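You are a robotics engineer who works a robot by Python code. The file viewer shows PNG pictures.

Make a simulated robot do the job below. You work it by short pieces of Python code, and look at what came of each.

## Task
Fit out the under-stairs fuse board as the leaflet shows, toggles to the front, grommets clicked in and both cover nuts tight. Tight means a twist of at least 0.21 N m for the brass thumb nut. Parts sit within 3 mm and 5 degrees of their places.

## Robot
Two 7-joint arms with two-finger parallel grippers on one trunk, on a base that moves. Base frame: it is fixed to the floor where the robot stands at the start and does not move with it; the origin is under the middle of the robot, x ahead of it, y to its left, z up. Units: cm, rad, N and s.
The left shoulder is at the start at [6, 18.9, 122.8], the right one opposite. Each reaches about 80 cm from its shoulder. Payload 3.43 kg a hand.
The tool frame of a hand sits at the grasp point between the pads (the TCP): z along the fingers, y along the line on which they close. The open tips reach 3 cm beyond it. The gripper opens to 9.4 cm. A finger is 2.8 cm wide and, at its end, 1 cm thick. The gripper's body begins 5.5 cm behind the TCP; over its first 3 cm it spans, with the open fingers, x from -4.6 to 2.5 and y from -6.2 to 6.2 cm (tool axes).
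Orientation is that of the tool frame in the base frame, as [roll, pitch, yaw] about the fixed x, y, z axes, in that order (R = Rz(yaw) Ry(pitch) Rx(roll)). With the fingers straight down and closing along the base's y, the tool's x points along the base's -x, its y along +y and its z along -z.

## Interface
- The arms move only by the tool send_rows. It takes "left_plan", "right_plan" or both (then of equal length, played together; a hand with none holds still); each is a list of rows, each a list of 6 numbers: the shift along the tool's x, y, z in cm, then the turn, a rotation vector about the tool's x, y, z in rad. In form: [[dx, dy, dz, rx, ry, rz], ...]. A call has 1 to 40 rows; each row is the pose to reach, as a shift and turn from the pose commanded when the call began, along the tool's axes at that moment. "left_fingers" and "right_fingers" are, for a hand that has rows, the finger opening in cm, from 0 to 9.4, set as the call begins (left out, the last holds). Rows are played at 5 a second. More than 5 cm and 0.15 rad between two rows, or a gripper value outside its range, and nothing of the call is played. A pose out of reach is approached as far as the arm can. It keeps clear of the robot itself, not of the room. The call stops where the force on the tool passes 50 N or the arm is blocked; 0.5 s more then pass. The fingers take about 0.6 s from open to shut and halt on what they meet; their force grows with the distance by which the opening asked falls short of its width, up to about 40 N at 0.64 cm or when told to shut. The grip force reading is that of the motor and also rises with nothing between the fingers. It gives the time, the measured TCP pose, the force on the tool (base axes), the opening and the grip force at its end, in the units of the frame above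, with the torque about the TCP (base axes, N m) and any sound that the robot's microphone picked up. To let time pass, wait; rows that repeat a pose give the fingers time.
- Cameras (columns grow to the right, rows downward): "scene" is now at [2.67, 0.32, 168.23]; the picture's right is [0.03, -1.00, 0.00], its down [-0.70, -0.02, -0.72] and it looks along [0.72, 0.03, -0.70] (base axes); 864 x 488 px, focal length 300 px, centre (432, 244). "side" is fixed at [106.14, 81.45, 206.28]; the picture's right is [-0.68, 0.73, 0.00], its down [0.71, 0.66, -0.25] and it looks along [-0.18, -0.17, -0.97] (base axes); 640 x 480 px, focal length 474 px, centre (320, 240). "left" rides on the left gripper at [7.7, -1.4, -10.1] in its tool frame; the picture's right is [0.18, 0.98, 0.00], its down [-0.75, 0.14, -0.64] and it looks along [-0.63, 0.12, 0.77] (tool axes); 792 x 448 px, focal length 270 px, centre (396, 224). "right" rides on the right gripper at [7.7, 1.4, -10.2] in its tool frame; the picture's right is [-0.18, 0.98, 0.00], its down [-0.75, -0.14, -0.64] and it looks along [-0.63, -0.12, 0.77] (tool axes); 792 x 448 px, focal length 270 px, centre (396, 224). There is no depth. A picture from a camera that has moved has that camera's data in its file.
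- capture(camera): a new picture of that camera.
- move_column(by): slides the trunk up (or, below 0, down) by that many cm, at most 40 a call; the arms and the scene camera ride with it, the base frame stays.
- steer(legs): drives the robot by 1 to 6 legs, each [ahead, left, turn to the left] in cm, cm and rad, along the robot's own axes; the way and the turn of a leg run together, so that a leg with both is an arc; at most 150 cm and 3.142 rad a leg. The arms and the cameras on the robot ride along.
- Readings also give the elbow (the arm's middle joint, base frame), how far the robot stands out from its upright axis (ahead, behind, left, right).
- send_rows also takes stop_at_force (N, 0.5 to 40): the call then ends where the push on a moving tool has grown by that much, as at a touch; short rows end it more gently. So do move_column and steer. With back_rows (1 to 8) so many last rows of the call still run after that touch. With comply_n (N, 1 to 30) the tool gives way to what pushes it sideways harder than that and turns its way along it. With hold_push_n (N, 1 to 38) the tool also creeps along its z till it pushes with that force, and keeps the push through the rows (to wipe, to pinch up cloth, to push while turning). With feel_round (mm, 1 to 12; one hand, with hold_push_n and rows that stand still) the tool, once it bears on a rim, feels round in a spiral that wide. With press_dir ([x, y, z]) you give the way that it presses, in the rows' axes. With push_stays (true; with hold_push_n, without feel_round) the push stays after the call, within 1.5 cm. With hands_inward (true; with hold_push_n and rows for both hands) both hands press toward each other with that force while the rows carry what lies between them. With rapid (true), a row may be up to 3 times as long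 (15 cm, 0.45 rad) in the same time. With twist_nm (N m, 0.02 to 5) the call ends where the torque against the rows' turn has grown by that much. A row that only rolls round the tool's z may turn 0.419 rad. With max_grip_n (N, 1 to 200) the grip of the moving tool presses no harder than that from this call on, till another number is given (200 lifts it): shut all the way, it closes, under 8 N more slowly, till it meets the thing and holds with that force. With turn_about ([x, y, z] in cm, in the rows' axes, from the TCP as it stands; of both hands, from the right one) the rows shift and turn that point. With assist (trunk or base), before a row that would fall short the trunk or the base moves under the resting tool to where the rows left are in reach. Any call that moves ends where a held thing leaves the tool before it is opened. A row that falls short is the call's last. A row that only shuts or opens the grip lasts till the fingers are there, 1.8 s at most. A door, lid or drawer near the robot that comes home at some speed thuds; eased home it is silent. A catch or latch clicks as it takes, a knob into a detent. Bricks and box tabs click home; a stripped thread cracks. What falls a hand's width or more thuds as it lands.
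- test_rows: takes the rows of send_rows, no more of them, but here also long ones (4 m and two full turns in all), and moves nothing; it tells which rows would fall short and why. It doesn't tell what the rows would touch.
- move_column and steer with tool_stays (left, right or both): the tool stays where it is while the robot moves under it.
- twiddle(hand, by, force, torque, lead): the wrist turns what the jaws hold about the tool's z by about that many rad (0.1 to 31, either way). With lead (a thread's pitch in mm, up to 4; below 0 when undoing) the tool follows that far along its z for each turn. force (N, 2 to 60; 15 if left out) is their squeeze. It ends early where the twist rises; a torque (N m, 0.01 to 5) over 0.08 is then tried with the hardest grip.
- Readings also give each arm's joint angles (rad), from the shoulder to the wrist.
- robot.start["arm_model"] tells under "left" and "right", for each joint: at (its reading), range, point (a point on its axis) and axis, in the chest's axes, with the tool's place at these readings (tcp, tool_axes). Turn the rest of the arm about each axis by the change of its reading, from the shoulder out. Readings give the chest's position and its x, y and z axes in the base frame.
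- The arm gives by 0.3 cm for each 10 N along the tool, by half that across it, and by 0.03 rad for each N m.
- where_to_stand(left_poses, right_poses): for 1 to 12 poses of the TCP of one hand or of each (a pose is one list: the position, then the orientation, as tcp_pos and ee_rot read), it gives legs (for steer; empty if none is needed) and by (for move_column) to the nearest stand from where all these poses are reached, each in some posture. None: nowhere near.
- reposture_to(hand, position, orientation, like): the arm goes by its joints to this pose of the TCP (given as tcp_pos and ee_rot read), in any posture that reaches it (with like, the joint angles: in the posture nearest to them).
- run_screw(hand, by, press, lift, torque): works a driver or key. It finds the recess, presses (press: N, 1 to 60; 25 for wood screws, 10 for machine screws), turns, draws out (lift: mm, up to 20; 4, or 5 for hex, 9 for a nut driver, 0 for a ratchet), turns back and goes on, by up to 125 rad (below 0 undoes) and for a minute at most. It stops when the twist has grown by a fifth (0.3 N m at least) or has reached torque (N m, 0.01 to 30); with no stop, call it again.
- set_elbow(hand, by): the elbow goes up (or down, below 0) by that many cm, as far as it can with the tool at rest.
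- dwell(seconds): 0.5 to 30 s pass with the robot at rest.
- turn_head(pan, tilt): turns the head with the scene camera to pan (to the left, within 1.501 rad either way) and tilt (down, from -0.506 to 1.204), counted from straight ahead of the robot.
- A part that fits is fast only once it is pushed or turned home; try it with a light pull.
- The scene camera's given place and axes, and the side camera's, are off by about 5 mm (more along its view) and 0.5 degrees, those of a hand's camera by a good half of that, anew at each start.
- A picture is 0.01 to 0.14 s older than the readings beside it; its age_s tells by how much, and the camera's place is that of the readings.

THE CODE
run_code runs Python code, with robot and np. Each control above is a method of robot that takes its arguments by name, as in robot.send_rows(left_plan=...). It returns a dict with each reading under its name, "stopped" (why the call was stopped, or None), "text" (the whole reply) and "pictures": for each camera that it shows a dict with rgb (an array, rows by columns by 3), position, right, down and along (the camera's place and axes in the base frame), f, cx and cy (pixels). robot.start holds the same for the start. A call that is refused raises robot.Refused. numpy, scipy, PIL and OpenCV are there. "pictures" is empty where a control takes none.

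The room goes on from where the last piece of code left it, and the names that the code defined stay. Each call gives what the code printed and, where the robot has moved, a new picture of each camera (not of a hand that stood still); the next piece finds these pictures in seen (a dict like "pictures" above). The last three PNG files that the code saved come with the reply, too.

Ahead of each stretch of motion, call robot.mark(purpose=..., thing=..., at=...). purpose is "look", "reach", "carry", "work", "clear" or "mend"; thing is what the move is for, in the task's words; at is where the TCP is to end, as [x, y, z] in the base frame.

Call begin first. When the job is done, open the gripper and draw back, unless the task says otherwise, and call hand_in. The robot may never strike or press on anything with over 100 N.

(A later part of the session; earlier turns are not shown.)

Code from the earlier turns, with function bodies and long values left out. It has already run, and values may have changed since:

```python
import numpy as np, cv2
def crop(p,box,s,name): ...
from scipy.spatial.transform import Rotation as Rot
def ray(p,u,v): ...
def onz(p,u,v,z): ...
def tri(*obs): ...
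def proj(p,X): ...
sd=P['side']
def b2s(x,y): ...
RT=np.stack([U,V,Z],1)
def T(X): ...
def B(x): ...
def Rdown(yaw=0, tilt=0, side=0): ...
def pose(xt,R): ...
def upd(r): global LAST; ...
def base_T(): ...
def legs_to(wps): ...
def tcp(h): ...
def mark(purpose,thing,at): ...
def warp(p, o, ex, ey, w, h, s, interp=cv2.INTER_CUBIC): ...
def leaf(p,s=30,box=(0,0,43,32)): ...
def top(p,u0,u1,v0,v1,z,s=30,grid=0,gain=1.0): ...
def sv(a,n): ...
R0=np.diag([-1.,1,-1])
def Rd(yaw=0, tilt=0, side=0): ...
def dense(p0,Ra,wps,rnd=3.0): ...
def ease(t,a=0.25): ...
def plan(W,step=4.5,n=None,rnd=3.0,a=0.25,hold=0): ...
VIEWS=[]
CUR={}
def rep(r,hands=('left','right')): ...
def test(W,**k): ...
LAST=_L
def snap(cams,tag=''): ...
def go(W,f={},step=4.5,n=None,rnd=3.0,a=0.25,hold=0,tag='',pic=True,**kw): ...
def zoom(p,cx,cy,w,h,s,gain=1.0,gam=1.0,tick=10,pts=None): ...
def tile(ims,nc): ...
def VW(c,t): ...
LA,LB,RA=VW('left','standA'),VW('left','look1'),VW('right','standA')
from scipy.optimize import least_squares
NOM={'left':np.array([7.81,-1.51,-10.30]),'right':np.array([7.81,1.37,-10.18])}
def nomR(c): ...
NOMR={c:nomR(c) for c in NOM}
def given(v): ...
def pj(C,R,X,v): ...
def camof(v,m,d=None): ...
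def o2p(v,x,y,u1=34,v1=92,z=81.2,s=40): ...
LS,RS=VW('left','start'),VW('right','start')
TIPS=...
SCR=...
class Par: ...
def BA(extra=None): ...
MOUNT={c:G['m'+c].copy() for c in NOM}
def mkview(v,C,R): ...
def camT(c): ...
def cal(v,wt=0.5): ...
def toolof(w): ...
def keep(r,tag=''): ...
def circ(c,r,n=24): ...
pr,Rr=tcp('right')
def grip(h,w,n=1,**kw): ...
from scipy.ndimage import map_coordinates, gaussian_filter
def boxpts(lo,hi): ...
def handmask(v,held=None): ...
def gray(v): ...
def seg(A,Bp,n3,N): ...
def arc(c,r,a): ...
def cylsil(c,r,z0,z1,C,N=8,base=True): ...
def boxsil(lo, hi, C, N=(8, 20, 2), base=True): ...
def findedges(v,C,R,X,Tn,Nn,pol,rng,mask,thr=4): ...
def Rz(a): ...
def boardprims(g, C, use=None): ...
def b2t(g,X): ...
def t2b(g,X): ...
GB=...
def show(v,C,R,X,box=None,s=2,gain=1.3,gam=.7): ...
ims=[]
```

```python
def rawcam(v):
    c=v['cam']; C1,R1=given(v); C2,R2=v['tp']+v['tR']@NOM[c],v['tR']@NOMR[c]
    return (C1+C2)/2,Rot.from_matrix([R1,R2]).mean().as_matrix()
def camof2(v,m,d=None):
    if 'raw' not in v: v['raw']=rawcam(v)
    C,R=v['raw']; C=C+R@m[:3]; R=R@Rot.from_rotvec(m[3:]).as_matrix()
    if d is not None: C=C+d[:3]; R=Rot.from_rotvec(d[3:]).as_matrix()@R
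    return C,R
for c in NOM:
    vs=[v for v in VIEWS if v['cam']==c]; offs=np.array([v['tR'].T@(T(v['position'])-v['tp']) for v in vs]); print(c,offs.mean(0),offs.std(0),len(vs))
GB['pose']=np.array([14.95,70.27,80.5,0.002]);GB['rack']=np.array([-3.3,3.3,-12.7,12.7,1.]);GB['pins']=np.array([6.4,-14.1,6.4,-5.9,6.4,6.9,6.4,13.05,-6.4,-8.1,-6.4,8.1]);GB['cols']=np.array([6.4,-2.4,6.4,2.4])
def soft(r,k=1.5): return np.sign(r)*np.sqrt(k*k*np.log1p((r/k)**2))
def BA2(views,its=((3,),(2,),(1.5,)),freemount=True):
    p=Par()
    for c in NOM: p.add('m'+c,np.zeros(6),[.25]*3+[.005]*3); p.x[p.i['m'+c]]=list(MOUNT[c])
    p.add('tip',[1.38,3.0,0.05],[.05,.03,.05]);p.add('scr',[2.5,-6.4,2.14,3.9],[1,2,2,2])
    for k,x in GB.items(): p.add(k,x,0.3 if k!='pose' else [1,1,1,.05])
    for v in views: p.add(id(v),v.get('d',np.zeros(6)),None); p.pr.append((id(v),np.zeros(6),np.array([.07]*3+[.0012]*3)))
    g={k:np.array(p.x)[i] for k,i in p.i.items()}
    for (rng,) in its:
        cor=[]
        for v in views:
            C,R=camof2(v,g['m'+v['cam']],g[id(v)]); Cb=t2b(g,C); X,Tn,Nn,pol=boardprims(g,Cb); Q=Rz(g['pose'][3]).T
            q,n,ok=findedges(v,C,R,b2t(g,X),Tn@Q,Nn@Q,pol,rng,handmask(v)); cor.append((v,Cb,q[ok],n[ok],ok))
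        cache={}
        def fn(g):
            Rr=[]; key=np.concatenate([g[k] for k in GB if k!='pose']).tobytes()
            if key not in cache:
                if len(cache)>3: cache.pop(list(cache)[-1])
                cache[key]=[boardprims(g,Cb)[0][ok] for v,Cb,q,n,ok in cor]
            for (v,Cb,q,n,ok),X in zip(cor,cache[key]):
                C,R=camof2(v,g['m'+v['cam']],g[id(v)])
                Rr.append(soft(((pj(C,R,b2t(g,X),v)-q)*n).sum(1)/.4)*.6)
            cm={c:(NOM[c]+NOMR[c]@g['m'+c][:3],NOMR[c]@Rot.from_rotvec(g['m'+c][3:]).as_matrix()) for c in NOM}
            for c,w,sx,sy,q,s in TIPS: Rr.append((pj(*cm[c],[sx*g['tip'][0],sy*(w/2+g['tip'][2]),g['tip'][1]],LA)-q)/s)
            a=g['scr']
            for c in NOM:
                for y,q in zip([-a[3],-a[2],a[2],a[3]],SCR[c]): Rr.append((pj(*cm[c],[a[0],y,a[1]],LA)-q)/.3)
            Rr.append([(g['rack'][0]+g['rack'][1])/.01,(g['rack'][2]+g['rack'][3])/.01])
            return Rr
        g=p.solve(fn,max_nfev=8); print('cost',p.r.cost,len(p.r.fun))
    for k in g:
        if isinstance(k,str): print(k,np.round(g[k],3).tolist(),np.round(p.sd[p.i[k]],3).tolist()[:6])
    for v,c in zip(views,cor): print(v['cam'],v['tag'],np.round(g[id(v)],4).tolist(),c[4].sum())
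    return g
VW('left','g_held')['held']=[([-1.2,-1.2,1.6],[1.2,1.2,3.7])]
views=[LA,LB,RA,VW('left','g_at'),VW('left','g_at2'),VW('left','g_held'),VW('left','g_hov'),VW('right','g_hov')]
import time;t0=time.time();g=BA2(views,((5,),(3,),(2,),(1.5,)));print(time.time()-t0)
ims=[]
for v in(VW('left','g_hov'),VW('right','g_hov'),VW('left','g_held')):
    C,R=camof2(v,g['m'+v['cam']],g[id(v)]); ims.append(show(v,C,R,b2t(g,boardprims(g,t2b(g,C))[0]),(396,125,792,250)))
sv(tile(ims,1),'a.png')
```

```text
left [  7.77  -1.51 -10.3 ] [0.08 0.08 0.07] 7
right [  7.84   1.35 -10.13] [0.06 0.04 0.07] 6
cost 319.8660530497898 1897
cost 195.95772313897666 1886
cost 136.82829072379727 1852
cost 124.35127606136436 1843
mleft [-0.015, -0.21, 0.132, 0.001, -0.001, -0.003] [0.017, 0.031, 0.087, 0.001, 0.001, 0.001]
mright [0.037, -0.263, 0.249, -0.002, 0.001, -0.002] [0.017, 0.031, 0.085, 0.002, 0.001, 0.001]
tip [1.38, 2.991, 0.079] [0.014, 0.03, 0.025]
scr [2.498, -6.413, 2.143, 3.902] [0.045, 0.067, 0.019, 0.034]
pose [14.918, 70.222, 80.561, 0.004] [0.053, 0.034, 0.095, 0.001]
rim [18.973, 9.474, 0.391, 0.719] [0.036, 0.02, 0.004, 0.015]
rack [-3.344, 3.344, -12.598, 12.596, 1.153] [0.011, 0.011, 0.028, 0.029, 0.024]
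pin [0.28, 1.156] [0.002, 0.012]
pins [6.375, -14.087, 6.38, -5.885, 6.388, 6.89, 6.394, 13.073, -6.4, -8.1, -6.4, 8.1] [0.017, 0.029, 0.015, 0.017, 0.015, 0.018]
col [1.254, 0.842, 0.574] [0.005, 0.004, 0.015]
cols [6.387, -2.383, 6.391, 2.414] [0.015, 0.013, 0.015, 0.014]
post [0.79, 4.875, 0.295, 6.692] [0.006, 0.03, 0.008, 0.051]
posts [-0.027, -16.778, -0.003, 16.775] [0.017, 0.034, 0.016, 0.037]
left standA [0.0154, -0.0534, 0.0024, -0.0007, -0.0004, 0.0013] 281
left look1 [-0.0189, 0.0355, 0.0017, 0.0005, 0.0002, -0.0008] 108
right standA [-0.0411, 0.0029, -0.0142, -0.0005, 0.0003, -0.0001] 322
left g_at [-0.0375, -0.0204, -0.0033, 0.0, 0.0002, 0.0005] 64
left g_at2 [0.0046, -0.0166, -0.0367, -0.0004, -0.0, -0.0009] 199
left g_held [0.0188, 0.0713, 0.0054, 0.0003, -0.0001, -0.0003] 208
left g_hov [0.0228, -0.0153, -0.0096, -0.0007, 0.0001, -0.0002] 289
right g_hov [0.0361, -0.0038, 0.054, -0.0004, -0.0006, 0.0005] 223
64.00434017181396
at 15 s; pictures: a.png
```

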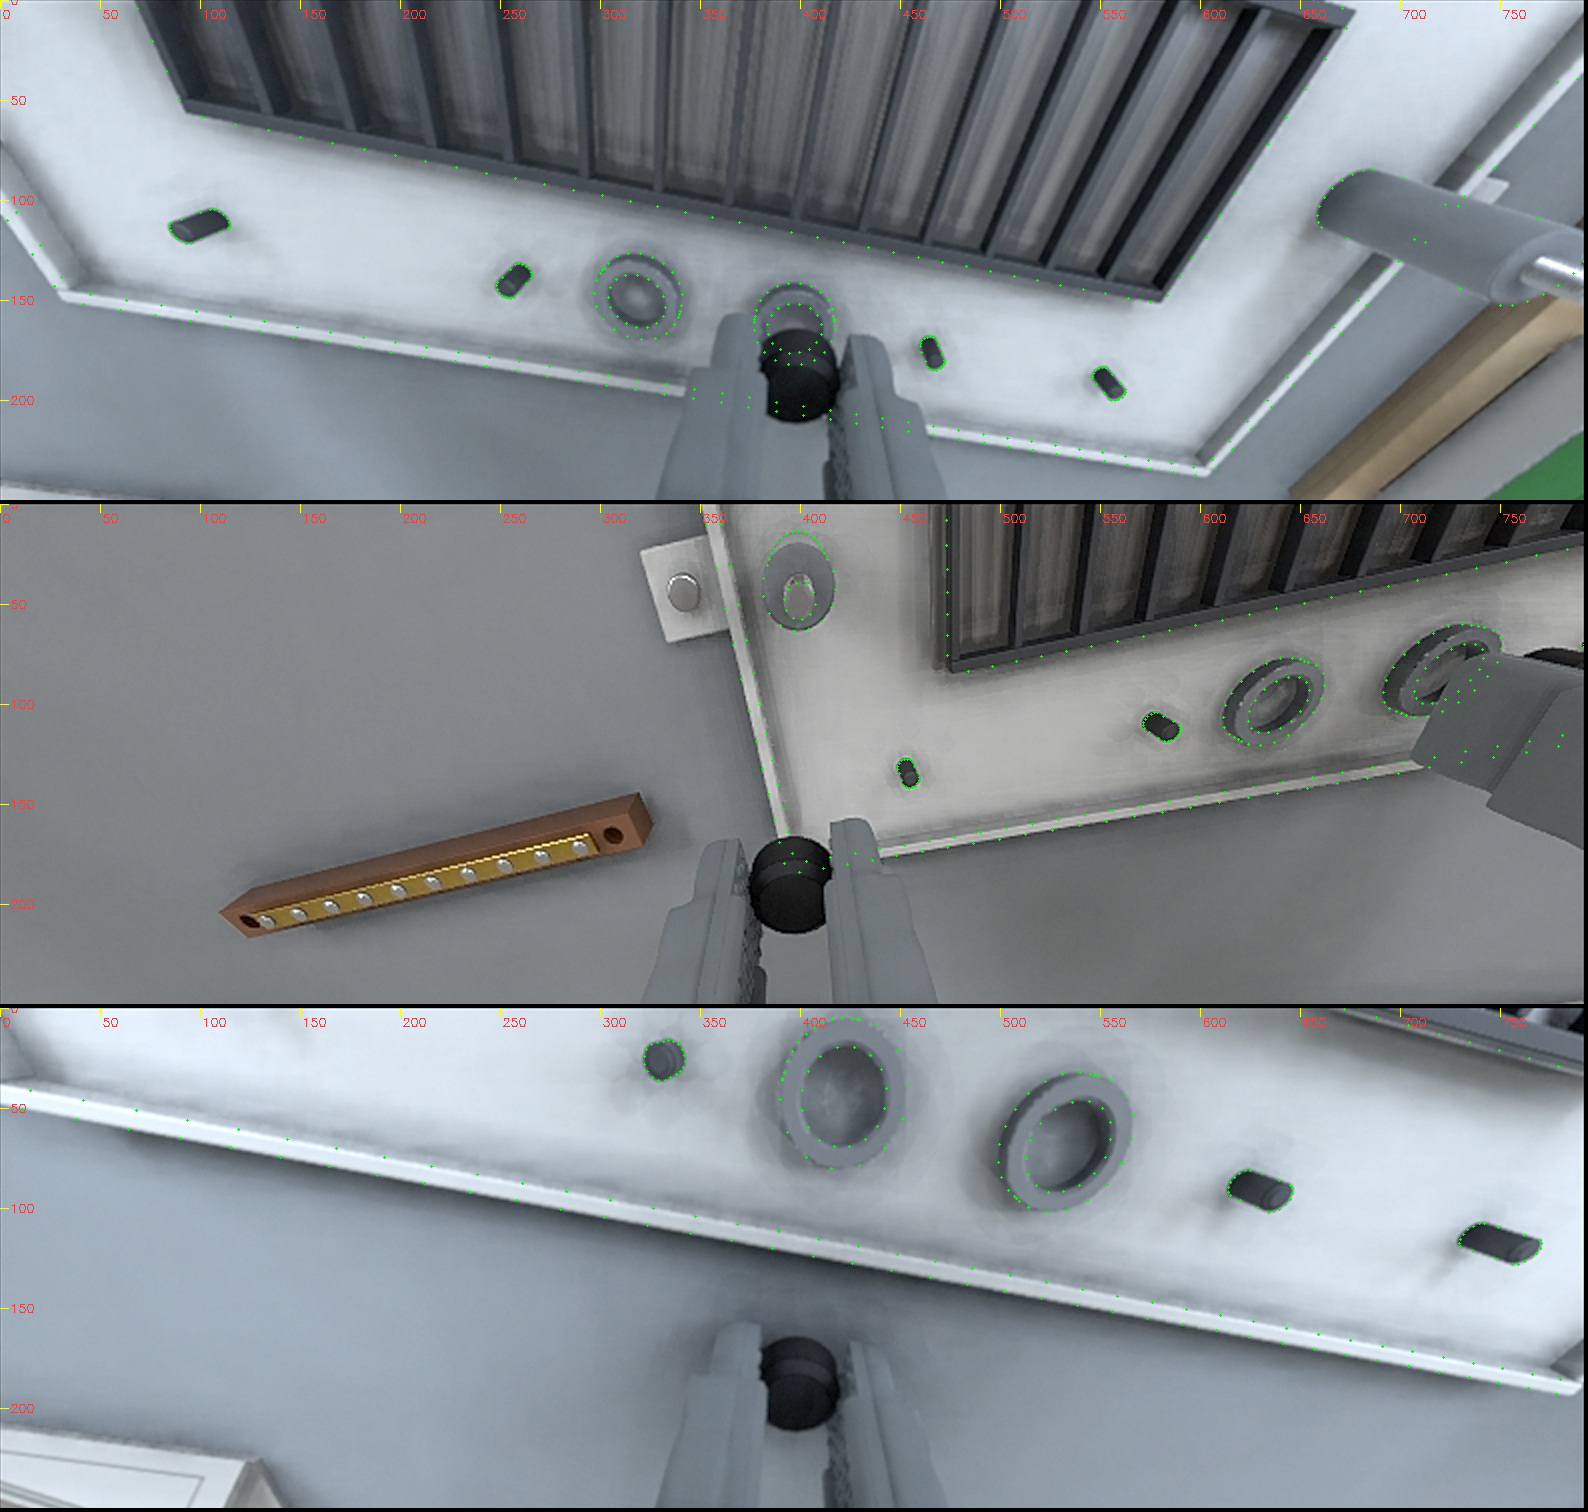

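```python
for c in NOM: MOUNT[c]=g['m'+c].copy()
for k in GB: GB[k]=g[k].copy()
GB['pins']=np.array([6.39,-14.08,6.39,-5.89,6.39,6.89,6.39,13.08,-6.39,-8.1,-6.39,8.1]);GB['cols']=np.array([6.39,-2.4,6.39,2.4]);GB['posts']=np.array([0,-16.78,0,16.78])
def cal(v): return mkview(v,*camof2(v,MOUNT[v['cam']],v.get('d')))
def locate(v,use=None,its=(4,2.5,1.5),occ=None,prims=None,quiet=False):
    d=np.zeros(6); m=MOUNT[v['cam']]; mask=handmask(v); Q=Rz(GB['pose'][3]).T
    if occ is not None:
        C,R=camof2(v,m)
        for X in occ:
            if ((X-C)@R)[:,2].min()>.5: cv2.fillConvexPoly(mask,cv2.convexHull(np.round(pj(C,R,X,v)).astype(np.int32)),1)
    for rng in its:
        C,R=camof2(v,m,d); X,Tn,Nn,pol=(prims or boardprims)(GB,t2b(GB,C),use); X=b2t(GB,X)
        q,n,ok=findedges(v,C,R,X,Tn@Q,Nn@Q,pol,rng,mask); X,q,n=X[ok],q[ok],n[ok]
        f=lambda d: np.r_[soft(((pj(*camof2(v,m,d),X,v)-q)*n).sum(1)/.4)*.6,d/np.array([.08]*3+[.0012]*3)]
        r=least_squares(f,d); d=r.x
    v['d']=d; res=((pj(*camof2(v,m,d),X,v)-q)*n).sum(1); p,Rt=toolof(cal(v))
    if not quiet: print('locate',v['cam'],'n',len(X),'med',round(np.median(abs(res)),2),'d',np.round(d[:3],2),'tool',p,'rpy',np.round(Rot.from_matrix(Rt@R0).as_euler('xyz'),4).tolist())
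    return p,Rt
def fitobj(vs,prims,par,its=(4,2.5,1.5),thr=3,quiet=False):
    # vs: list of (view,C,R,mask); prims(g,C)->X,T,N,pol ; par: name->(value,sigma)
    p=Par()
    for k,(x,s) in par.items(): p.add(k,x,s)
    g={k:np.array(p.x)[i] for k,i in p.i.items()}
    for rng in its:
        cor=[]
        for v,C,R,mask in vs:
            X,Tn,Nn,pol=prims(g,C); q,n,ok=findedges(v,C,R,X,Tn,Nn,pol,rng,mask,thr); cor.append((q[ok],n[ok],ok))
        rs=lambda g:[((pj(C,R,prims(g,C)[0][ok],v)-q)*n).sum(1) for (v,C,R,mask),(q,n,ok) in zip(vs,cor)]
        g=p.solve(lambda g:[soft(x/.4)*.7 for x in rs(g)],max_nfev=15)
    if not quiet:
        print('fit n',[int(c[2].sum()) for c in cor],'med',[round(float(np.median(abs(x))),2) for x in rs(g) if len(x)])
        for k in g: print('  ',k,np.round(g[k],3).tolist(),'+-',np.round(p.sd[p.i[k]],3).tolist())
    return g
def cat(L): return tuple(np.concatenate(x) for x in zip(*[(*a,np.full(len(a[0]),pol)) for a,pol in L]))
def gromprims(g,C):
    x,y,z=g['c']; rc,rb,h1,h2=g['s']; a0=np.arctan2(y-C[1],x-C[0]); t=np.linspace(-1,1,16)
    return cat([(arc([x,y,z],rc,a0+t*.5),1),(arc([x,y,z-h1],rb,a0+np.pi+t*1.3),-1),(arc([x,y,z-h2],rb,a0+np.pi+t*1.3),1),(arc([x,y,z-h1],rb,a0+1.3+t*.3),1),(arc([x,y,z-h1],rb,a0-1.3+t*.3),1)])
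def tv(v): return (v,*given(cal(v)),handmask(v,[]))
def hv(v,held=[]):   # camera in an upright hand frame: x away, y left, z up, origin at the TCP
    o,Rc=camT(v['cam']); return (v,R0@o,R0@Rc,handmask(v,held))
for v in views: locate(v)
g2=fitobj([tv(LA),tv(LB),tv(RA)],gromprims,dict(c=([30.6,74.2,82.1],.3),s=([.9,1.17,.25,1.4],.2)))
g2=fitobj([tv(VW('left','g_at')),tv(VW('left','g_at2'))],gromprims,dict(c=([27.97,68.33,82.1],.3),s=(g2['s'],.05)))
GS=g2['s']
for c in('left','right'):
    gh=fitobj([hv(VW(c,'g_hov'))],gromprims,dict(c=([0,0,-1.7],[.3,.03,.15]),s=(GS,.003)))
    globals()['GH'+c]=gh['c']
p,Rt=locate(VW('left','g_hov')); stem=p+Rt@R0@(GHleft-[0,0,2.0]); print('stem',stem,'collar',b2t(GB,np.array([6.39,2.4,.57])))
```

```text
locate left n 281 med 0.21 d [ 0.02 -0.07  0.  ] tool [ 25.    72.96 101.68] rpy [0.0024, 0.0033, 0.0049]
locate left n 108 med 0.13 d [-0.02  0.04  0.01] tool [29.62 74.19 90.16] rpy [-0.0002, -0.0011, 0.0058]
locate right n 324 med 0.13 d [-0.03  0.   -0.02] tool [ 12.88  37.26 105.35] rpy [0.0012, 0.0003, 0.0044]
locate left n 64 med 0.2 d [-0.04 -0.02  0.  ] tool [30.73 74.31 83.87] rpy [0.0013, 0.0006, -0.0033]
locate left n 199 med 0.14 d [ 0.01 -0.04 -0.04] tool [28.   68.25 83.79] rpy [-0.0034, -0.0009, -0.0021]
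locate left n 209 med 0.14 d [0.02 0.05 0.  ] tool [27.96 68.16 83.85] rpy [-0.0029, -0.0008, -0.0019]
locate left n 288 med 0.15 d [ 0.03 -0.03 -0.01] tool [21.43 72.7  86.27] rpy [0.0031, 0.0009, 0.0068]
locate right n 222 med 0.17 d [ 0.07 -0.01  0.04] tool [21.32 52.16 89.57] rpy [-0.0004, -0.0017, -0.0036]
fit n [72, 74, 67] med [0.09, 0.08, 0.08]
   c [30.605, 74.207, 81.967] +- [0.012, 0.007, 0.038]
   s [1.083, 1.16, 0.119, 1.347] +- [0.028, 0.006, 0.045, 0.051]
fit n [73, 73] med [0.14, 0.14]
   c [27.933, 68.31, 81.931] +- [0.007, 0.004, 0.033]
   s [1.072, 1.171, 0.1, 1.349] +- [0.022, 0.004, 0.033, 0.034]
fit n [32] med [0.13]
   c [0.04, 0.016, -1.915] +- [0.036, 0.017, 0.056]
   s [1.072, 1.171, 0.1, 1.349] +- [0.003, 0.003, 0.003, 0.003]
fit n [33] med [0.07]
   c [0.04, -0.005, -1.74] +- [0.034, 0.016, 0.053]
   s [1.072, 1.171, 0.1, 1.349] +- [0.003, 0.003, 0.003, 0.003]
locate left n 288 med 0.15 d [ 0.03 -0.03 -0.01] tool [21.43 72.7  86.27] rpy [0.0031, 0.0009, 0.0068]
stem [21.46 72.73 82.36] collar [21.3  72.65 81.13]
at 15 s; pictures: none, as the robot has not moved
```

```python
POSE={}
_tcp=tcp
def upd(r):
    global LAST
    if r.get('time',LAST['time'])!=LAST['time']: POSE.clear()
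    LAST={**LAST,**r}; return r
def base_pose(h): return POSE.get(h) or _tcp(h)
def plan(W,step=4.5,n=None,rnd=3.0,a=0.25,hold=0):
    D={h:dense(*base_pose(h),w,rnd) for h,w in W.items()}
    if n is None: n=max(1,int(np.ceil(max(d[0][-1] for d in D.values())/(1-a)/step)))
    out={}
    for h,(s,X,sl) in D.items():
        p0,Ra=base_pose(h); t=np.arange(1,n+1)/n
        q=np.clip((ease(t,a) if a>0 else t)*s[-1],0,s[-1])
        Xs=np.stack([np.interp(q,s,X[:,k]) for k in range(3)],-1); Rs=sl(q).as_matrix()
        rows=[list(map(float,np.r_[Ra.T@(x-p0),Rot.from_matrix(Ra.T@R).as_rotvec()])) for x,R in zip(Xs,Rs)]
        out[h+'_plan']=rows+[rows[-1]]*hold
    return out
def rows(h,L,f=None,tag='',pic=True,**kw):
    p0,Ra=base_pose(h); a={h+'_plan':[list(map(float,np.r_[Ra.T@(np.asarray(x,float)-p0),Rot.from_matrix(Ra.T@(Ra if R is None else R)).as_rotvec()])) for x,R in L]}
    if f is not None: a[h+'_fingers']=float(f)
    r=upd(robot.send_rows(**a,**kw)); rep(r,[h])
    if pic: snap([h],tag)
    return r
PSI=float(GB['pose'][3]); RB_=Rd(PSI)
POSE['left']=(p,Rt)
c2=b2t(GB,np.array([6.39,2.4,.57])); tgt=c2[:2]-GHleft[:2]
mark('work','grommet',[*tgt,84.4])
r=rows('left',[([*tgt,z],RB_) for z in(85.6,85.2,84.9,84.6,84.3,84.0,83.7)],stop_at_force=12,tag='g_in')
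CUR['left']['held']=VW('left','g_hov')['held']
p,Rt=locate(CUR['left']); gh=fitobj([hv(CUR['left'])],gromprims,dict(c=([0,0,-1.9],[.3,.03,.15]),s=(GS,.003)))
print('body bottom',p+Rt@R0@(gh['c']-[0,0,1.349]))
```

```text
t 17.4 stopped: stopped in row 7 (left hand): the force on the tool changed by as much as was asked; the commanded pose now lies on the row's line, as far along as the tool got
  > left joints allow a turn about the tool's z of: [2.967, -5.76]
  > heard: snap
  > stopped in row 7 (left hand): the force on the tool changed by as much as was asked; the commanded pose now lies on the row's line, as far along as the tool got
left p [21.29 72.67 84.37] rpy [-0.004, -0.004, -0.004] F [ 3.41  1.69 -0.3 ] M [ 0.13 -0.04  0.  ] w 2.22 g 40.0 elb [ 16.1   72.52 131.67]
locate left n 261 med 0.13 d [0.   0.01 0.03] tool [21.33 72.66 84.36] rpy [-0.0041, -0.0025, -0.003]
fit n [33] med [0.16]
   c [0.01, -0.002, -1.855] +- [0.037, 0.017, 0.059]
   s [1.072, 1.171, 0.1, 1.349] +- [0.003, 0.003, 0.003, 0.003]
body bottom [21.34 72.64 81.16]
at 17 s; pictures: scene, left, side
```

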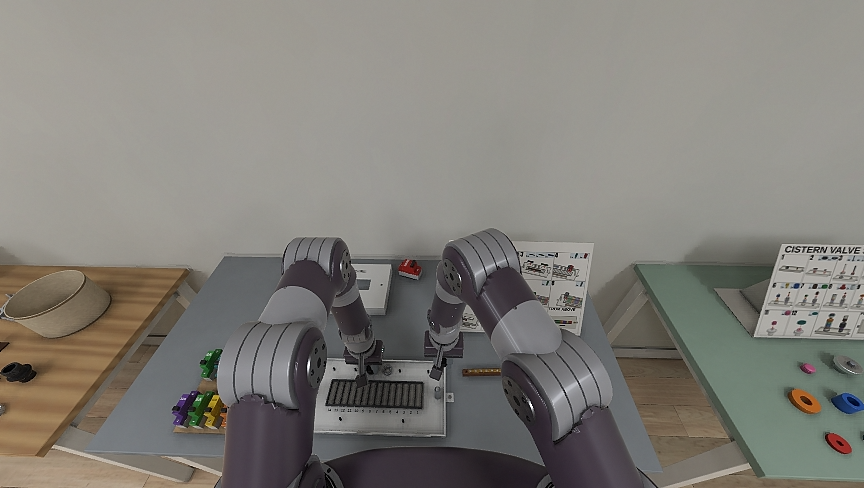

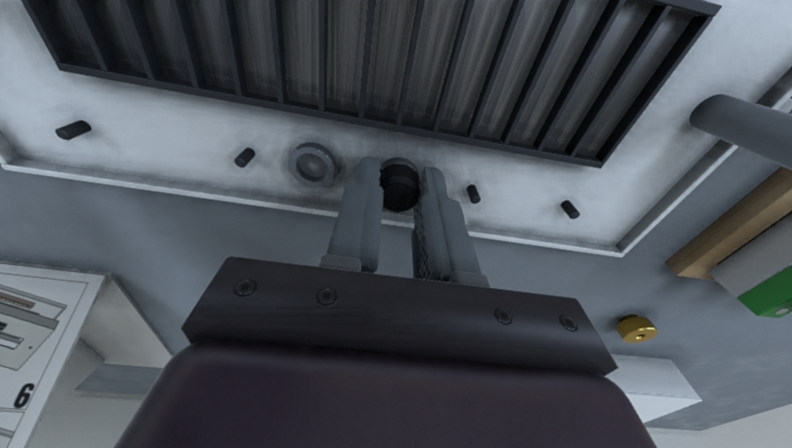

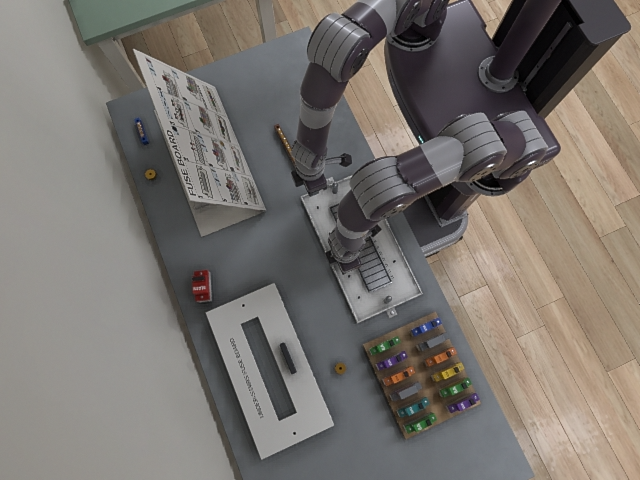

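```python
mark('work','grommet',p+[0,0,.15])
r=upd(robot.send_rows(left_plan=[[0,0,-.14,0,0,0]]*3)); rep(r,['left']); snap(['left'],'g_pull')
CUR['left']['held']=VW('left','g_hov')['held']
p,Rt=locate(CUR['left']); gh=fitobj([hv(CUR['left'])],gromprims,dict(c=([0,0,-1.9],[.3,.03,.15]),s=(GS,.003)))
print('body bottom',p+Rt@R0@(gh['c']-[0,0,1.349]))
```

```text
t 18.1 stopped: None
  > left joints allow a turn about the tool's z of: [2.967, -5.76]
left p [21.29 72.67 84.37] rpy [-0.006, -0.004, -0.004] F [ 4.37  1.24 -5.5 ] M [ 0.07 -0.07  0.01] w 2.22 g 40.1 elb [ 15.71  72.77 131.88]
locate left n 262 med 0.14 d [0.   0.01 0.03] tool [21.33 72.66 84.36] rpy [-0.0045, -0.0022, -0.0029]
fit n [33] med [0.18]
   c [0.012, -0.001, -1.861] +- [0.037, 0.017, 0.058]
   s [1.072, 1.171, 0.1, 1.349] +- [0.003, 0.003, 0.003, 0.003]
body bottom [21.35 72.65 81.15]
at 18 s; pictures: scene, side
```

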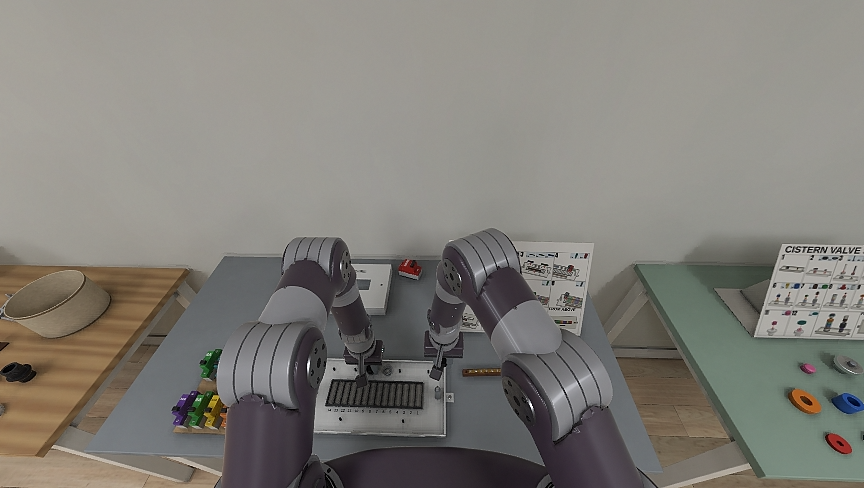

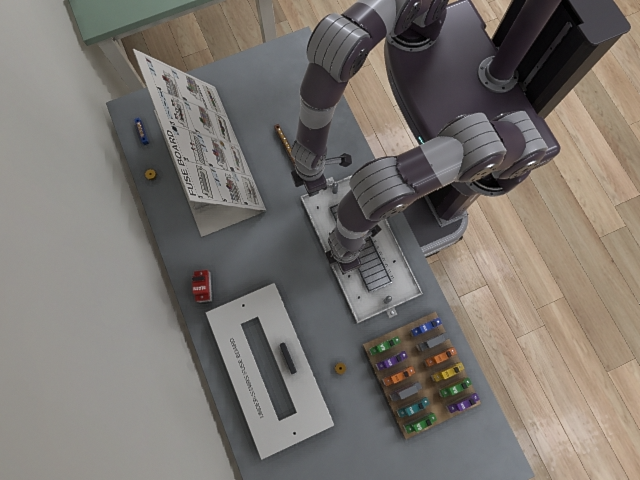

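```python
def go(W,f={},step=4.5,n=None,rnd=3.0,a=0.25,hold=0,pre=0,tag='',pic=True,**kw):
    pl=plan(W,step,n,rnd,a,hold)
    for k in pl: pl[k]=[[0.]*6]*pre+pl[k]
    for h,x in f.items(): pl[h+'_fingers']=float(x)
    r=upd(robot.send_rows(**pl,**kw)); rep(r,list(W))
    if pic: snap(list(W),tag)
    return r
def rep(r,hands=('left','right')):
    print('t',r['time'],'stopped:',r['stopped'])
    for l in r['text'].split('\n'):
        if not l.startswith(('time','left_','right_','trunk travel','robot x','stands out','chest','head pan','left joints allow','right joints allow')) and l!=r['stopped']: print('  >',l)
    for h in hands:
        p,R=tcp(h); e=Rot.from_matrix(R@R0).as_euler('xyz')
        print(h,'p',p,'rpy',np.round(e,3).tolist(),'F',np.array(LAST[h+'_contact_force'])@RT,'M',np.array(LAST[h+'_wrist_torque'])@RT,'w',LAST[h+'_width'],'g',LAST[h+'_finger_force'],'elb',T(LAST[h+'_elbow']))
c1=b2t(GB,np.array([6.39,-2.4,.57])); tgt=c1[:2]-GHright[:2]
Wd={'left':[([21.33,72.66,91],Rd()),([19,84,96],None),([11,98,98],None)],'right':[([21.3,54,89.5],RB_),([*tgt,88.5],None),([*tgt,85.9],None)]}
pl=plan(Wd); 
# separation of the hands along the way
pL=[tcp('left')[0]+tcp('left')[1]@np.array(x[:3]) for x in pl['left_plan']];pR=[tcp('right')[0]+tcp('right')[1]@np.array(x[:3]) for x in pl['right_plan']]
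print(np.round([a[1]-b[1] for a,b in zip(pL,pR)],1)); test(Wd)
```

```text
[20.2 19.  17.8 18.9 20.6 22.2 23.7 25.2 27.5 29.5 30.2]
every row is in reach
at 18 s; pictures: scene, side
```

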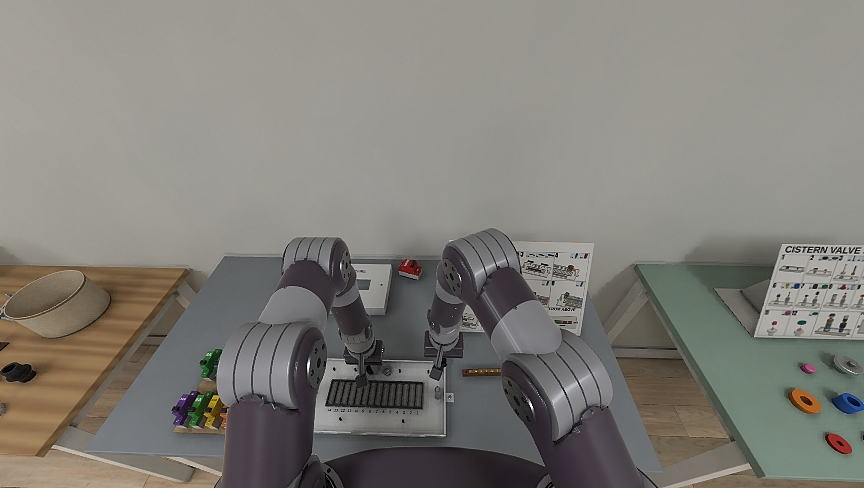

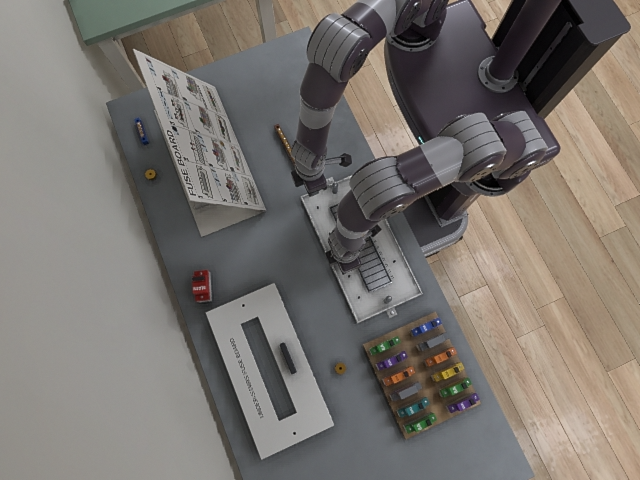

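```python
mark('clear','grommet',tcp('left')[0]); grip('left',3.6)
mark('carry','grommet',[*tgt,85.9])
r=go(Wd,tag='g1_hov')
HG=[([-1.2,-1.2,1.6],[1.2,1.2,3.7])]
CUR['right']['held']=HG
OCC=[boxpts([20.1,71.4,81.1],[22.5,73.9,82.7])]
p,Rt=locate(CUR['right'],occ=OCC); POSE['right']=(p,Rt)
gh=fitobj([hv(CUR['right'])],gromprims,dict(c=([0,0,-1.75],[.3,.03,.15]),s=(GS,.003)))
print('stem',p+Rt@R0@(gh['c']-[0,0,1.9]),c1)
```

```text
t 19.6 stopped: None
left p [21.32 72.66 84.36] rpy [-0.006, -0.002, -0.004] F [ 0.38 -0.38  0.  ] M [ 0.03  0.01 -0.01] w 3.64 g 0.2 elb [ 16.21  72.49 131.83]
t 22.2 stopped: None
left p [10.66 97.96 98.37] rpy [0.003, -0.005, 0.003] F [ 0.07 -0.41  0.2 ] M [-0.03 -0.01 -0.02] w 3.64 g 0.1 elb [  2.46  88.86 143.78]
right p [21.53 67.91 86.03] rpy [-0.002, 0.001, 0.003] F [ 0.32  0.03 -0.5 ] M [-0.01  0.02 -0.04] w 2.24 g 39.9 elb [  9.77  56.37 128.52]
locate right n 250 med 0.16 d [-0.04  0.02 -0.03] tool [21.47 68.02 86.02] rpy [-0.0013, 0.0003, 0.0036]
fit n [32] med [0.09]
   c [0.053, -0.009, -1.762] +- [0.035, 0.016, 0.053]
   s [1.072, 1.171, 0.1, 1.349] +- [0.003, 0.003, 0.003, 0.003]
stem [21.52 68.01 82.36] [21.32 67.85 81.13]
at 22 s; pictures: scene, right, left, side
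```

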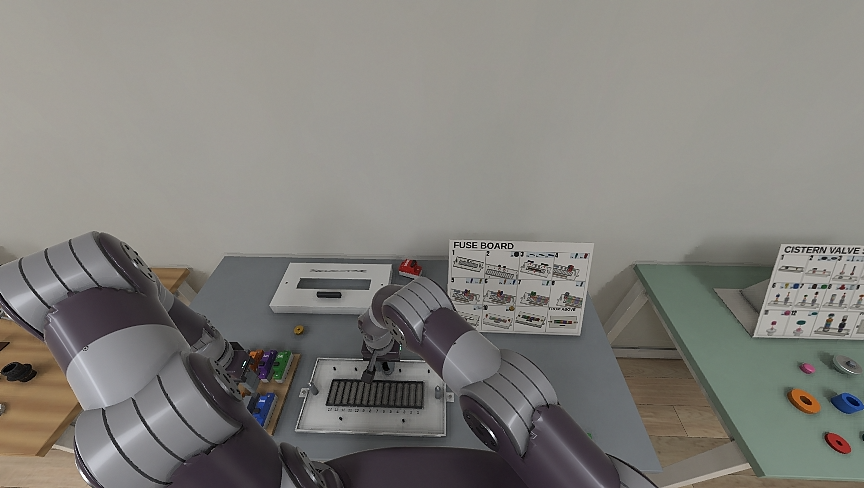

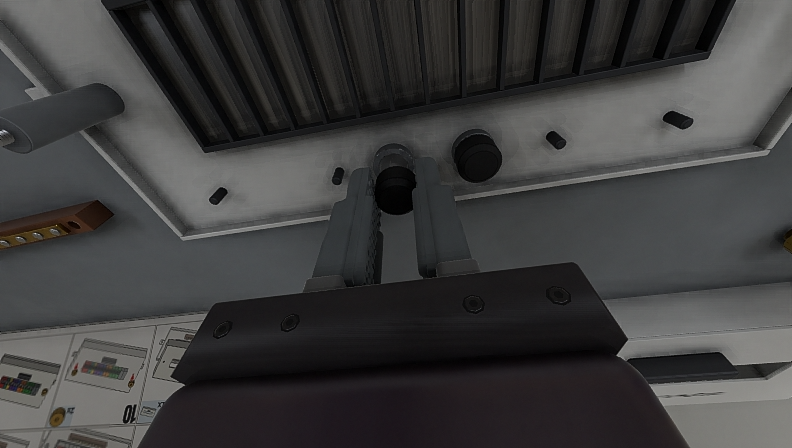

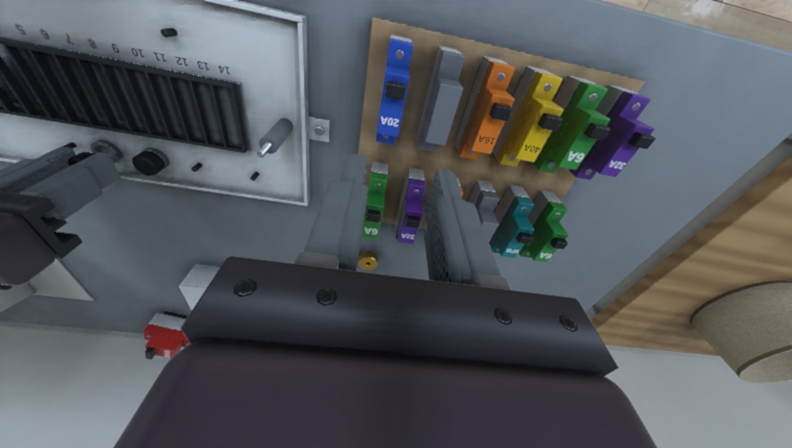

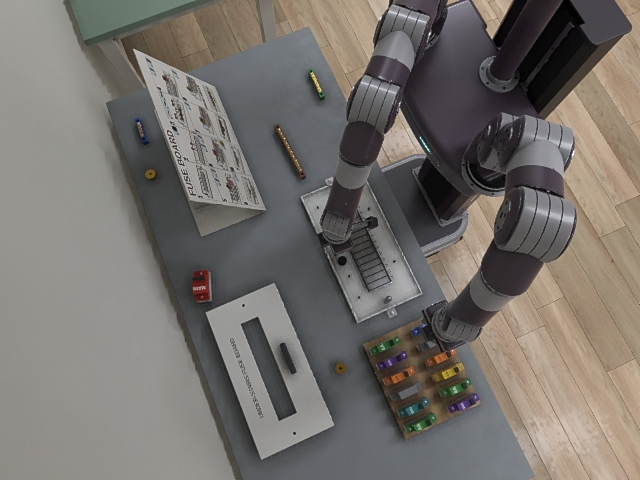

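```python
tgt=c1[:2]-gh['c'][:2]
mark('work','grommet',[*tgt,84.25])
r=rows('right',[([*tgt,z],RB_) for z in(85.5,85.1,84.75,84.45,84.15,83.85,83.5)],stop_at_force=12,tag='g1_in')
def gchk():
    CUR['right']['held']=HG
    p,Rt=locate(CUR['right'],occ=OCC); gh=fitobj([hv(CUR['right'])],gromprims,dict(c=([0,0,-1.75],[.3,.03,.15]),s=(GS,.003)),quiet=True)
    print('body bottom',p+Rt@R0@(gh['c']-[0,0,1.349]))
gchk()
if 'snap' in r['text']:
    r=upd(robot.send_rows(right_plan=[[0,0,-.14,0,0,0]]*3)); rep(r,['right']); snap(['right'],'g1_pull'); gchk()
```

```text
t 24.2 stopped: stopped in row 7 (right hand): the force on the tool changed by as much as was asked; the commanded pose now lies on the row's line, as far along as the tool got
  > heard: snap
right p [21.22 67.89 84.37] rpy [-0.003, 0.002, 0.002] F [ 1.02 -0.1   0.2 ] M [ 0.01  0.11 -0.01] w 2.24 g 40.0 elb [ 10.13  56.1  127.19]
locate right n 213 med 0.15 d [ 0.09 -0.05  0.04] tool [21.28 67.85 84.31] rpy [-0.001, 0.0034, 0.0038]
body bottom [21.29 67.84 81.25]
t 24.9 stopped: None
right p [21.21 67.89 84.37] rpy [-0.001, -0.0, 0.002] F [ 4.36  2.76 -3.5 ] M [ 0.04  0.07 -0.02] w 2.24 g 39.5 elb [ 10.19  56.52 127.39]
locate right n 216 med 0.15 d [ 0.1  -0.05  0.04] tool [21.28 67.84 84.31] rpy [0.0006, 0.0019, 0.0039]
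body bottom [21.3  67.84 81.25]
at 25 s; pictures: scene, right, side
```

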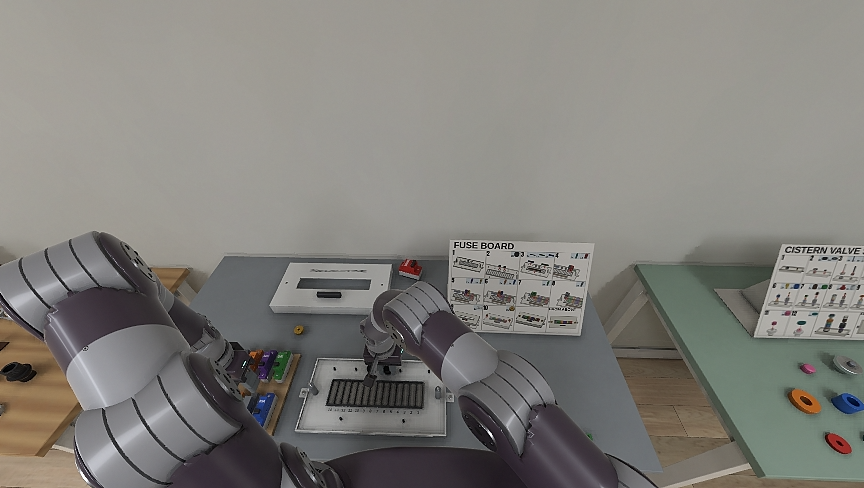

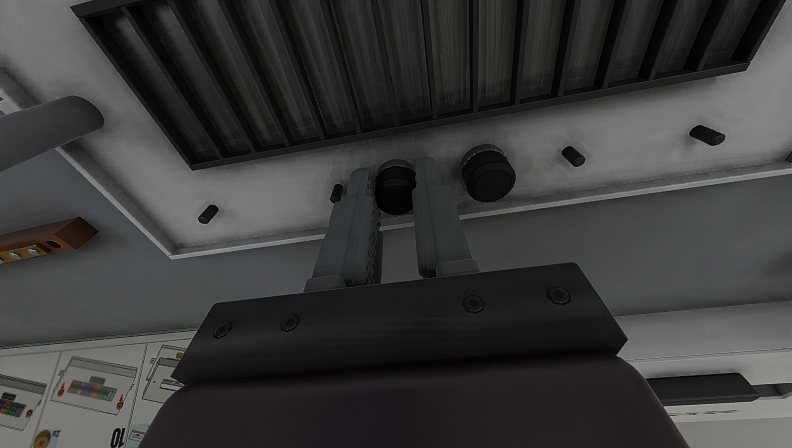

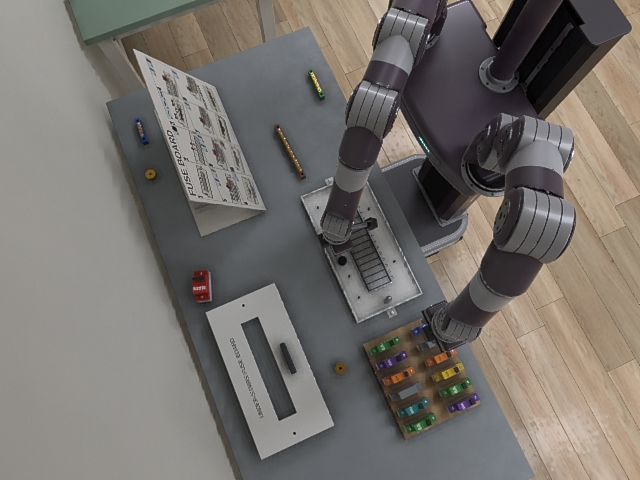

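```python
def rot2(g,X,Tn,Nn):
    Q=Rz(g['p'][3]).T; return X@Q+g['p'][:3],Tn@Q,Nn@Q
def barprims(g,C):
    # origin: middle of the underside; y along the bar
    w,L,h,d,r=g['s']; Cb=(C-g['p'][:3])@Rz(g['p'][3])
    Ls=[(boxsil([-w,-L,0],[w,L,h],Cb,(4,24)),0)]
    for s in(-1,1): Ls.append((arc([0,s*d,h],r,np.arange(14)*2*np.pi/14),1))
    Ls.append((seg([-w,-L,h],[-w,L,h],[-1,0,0],12) if Cb[0]<0 else seg([w,-L,h],[w,L,h],[1,0,0],12),0))
    X,Tn,Nn,pol=cat(Ls); return (*rot2(g,X,Tn,Nn),pol)
def ovl(vs,prims,g,s=6,pad=14,gain=1.4,gam=.65,maxw=1500):
    ims=[]
    for v,C,R,m in vs:
        q=pj(C,R,prims(g,C)[0],v); qq=np.clip(q,0,[792,448]); lo,hi=qq.min(0)-pad,qq.max(0)+pad
        sc=min(s,maxw/(hi-lo)[0]); ims.append(zoom(v,*(lo+hi)/2,int((hi-lo)[0]),int((hi-lo)[1]),sc,gain,gam,tick=20,pts=[x for x in q if abs(x).max()<3000]))
    return ims
for v in (LS,RS,VW('right','g_at'),VW('right','g_at2')): v['d']=np.zeros(6)
print(T(onz(cal(RA),195,61,81.7)),T(onz(cal(RA),266.5,47,81.7)),T(onz(cal(RA),352,172.5,81.7)),T(onz(cal(RA),470,147,81.7)))
print(T(onz(cal(VW('right','g_hov')),124.5,208,81.7)),T(onz(cal(VW('right','g_hov')),306.5,165.5,81.7)))
```

```text
[ 6.35 16.45 81.7 ] [ 6.54 24.62 81.7 ] [22.35 29.27 81.7 ] [21.47 45.48 81.7 ]
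[22.33 29.35 81.7 ] [21.46 45.48 81.7 ]
at 25 s; pictures: none, as the robot has not moved
```

```python
vs=[tv(RA),tv(VW('right','g_hov')),tv(VW('right','g_at')),tv(VW('right','g1_hov'))]
gbr=fitobj(vs,barprims,dict(p=([21.9,37.4,80.06,.054],[.2,.2,.1,.02]),s=([.75,9,1.6,8.1,.33],[.1,.2,.3,.02,.05])),its=(5,3,2,1.5))
sv(tile(ovl(vs[:3],barprims,gbr),1),'a.png')
vs=[tv(RA),tv(LS),tv(RS)]
ggr=fitobj(vs,barprims,dict(p=([6.45,20.5,80.06,-.023],[.2,.2,.1,.02]),s=([.75,5,gbr['s'][2],4.1,.33],[.1,.2,.1,.02,.05])),its=(4,3,2,1.5))
sv(tile(ovl(vs,barprims,ggr,8),1),'b.png')
```

```text
fit n [83, 93, 51, 38] med [0.18, 0.19, 0.38, 0.18]
   p [21.923, 37.364, 79.637, 0.054] +- [0.007, 0.008, 0.024, 0.001]
   s [0.572, 8.93, 2.042, 8.105, 0.33] +- [0.007, 0.015, 0.025, 0.009, 0.007]
fit n [76, 79, 75] med [0.26, 0.14, 0.46]
   p [6.317, 20.525, 79.836, -0.019] +- [0.007, 0.012, 0.041, 0.002]
   s [0.573, 4.953, 1.938, 4.1, 0.299] +- [0.007, 0.02, 0.045, 0.012, 0.01]
at 25 s; pictures: none, as the robot has not moved
```

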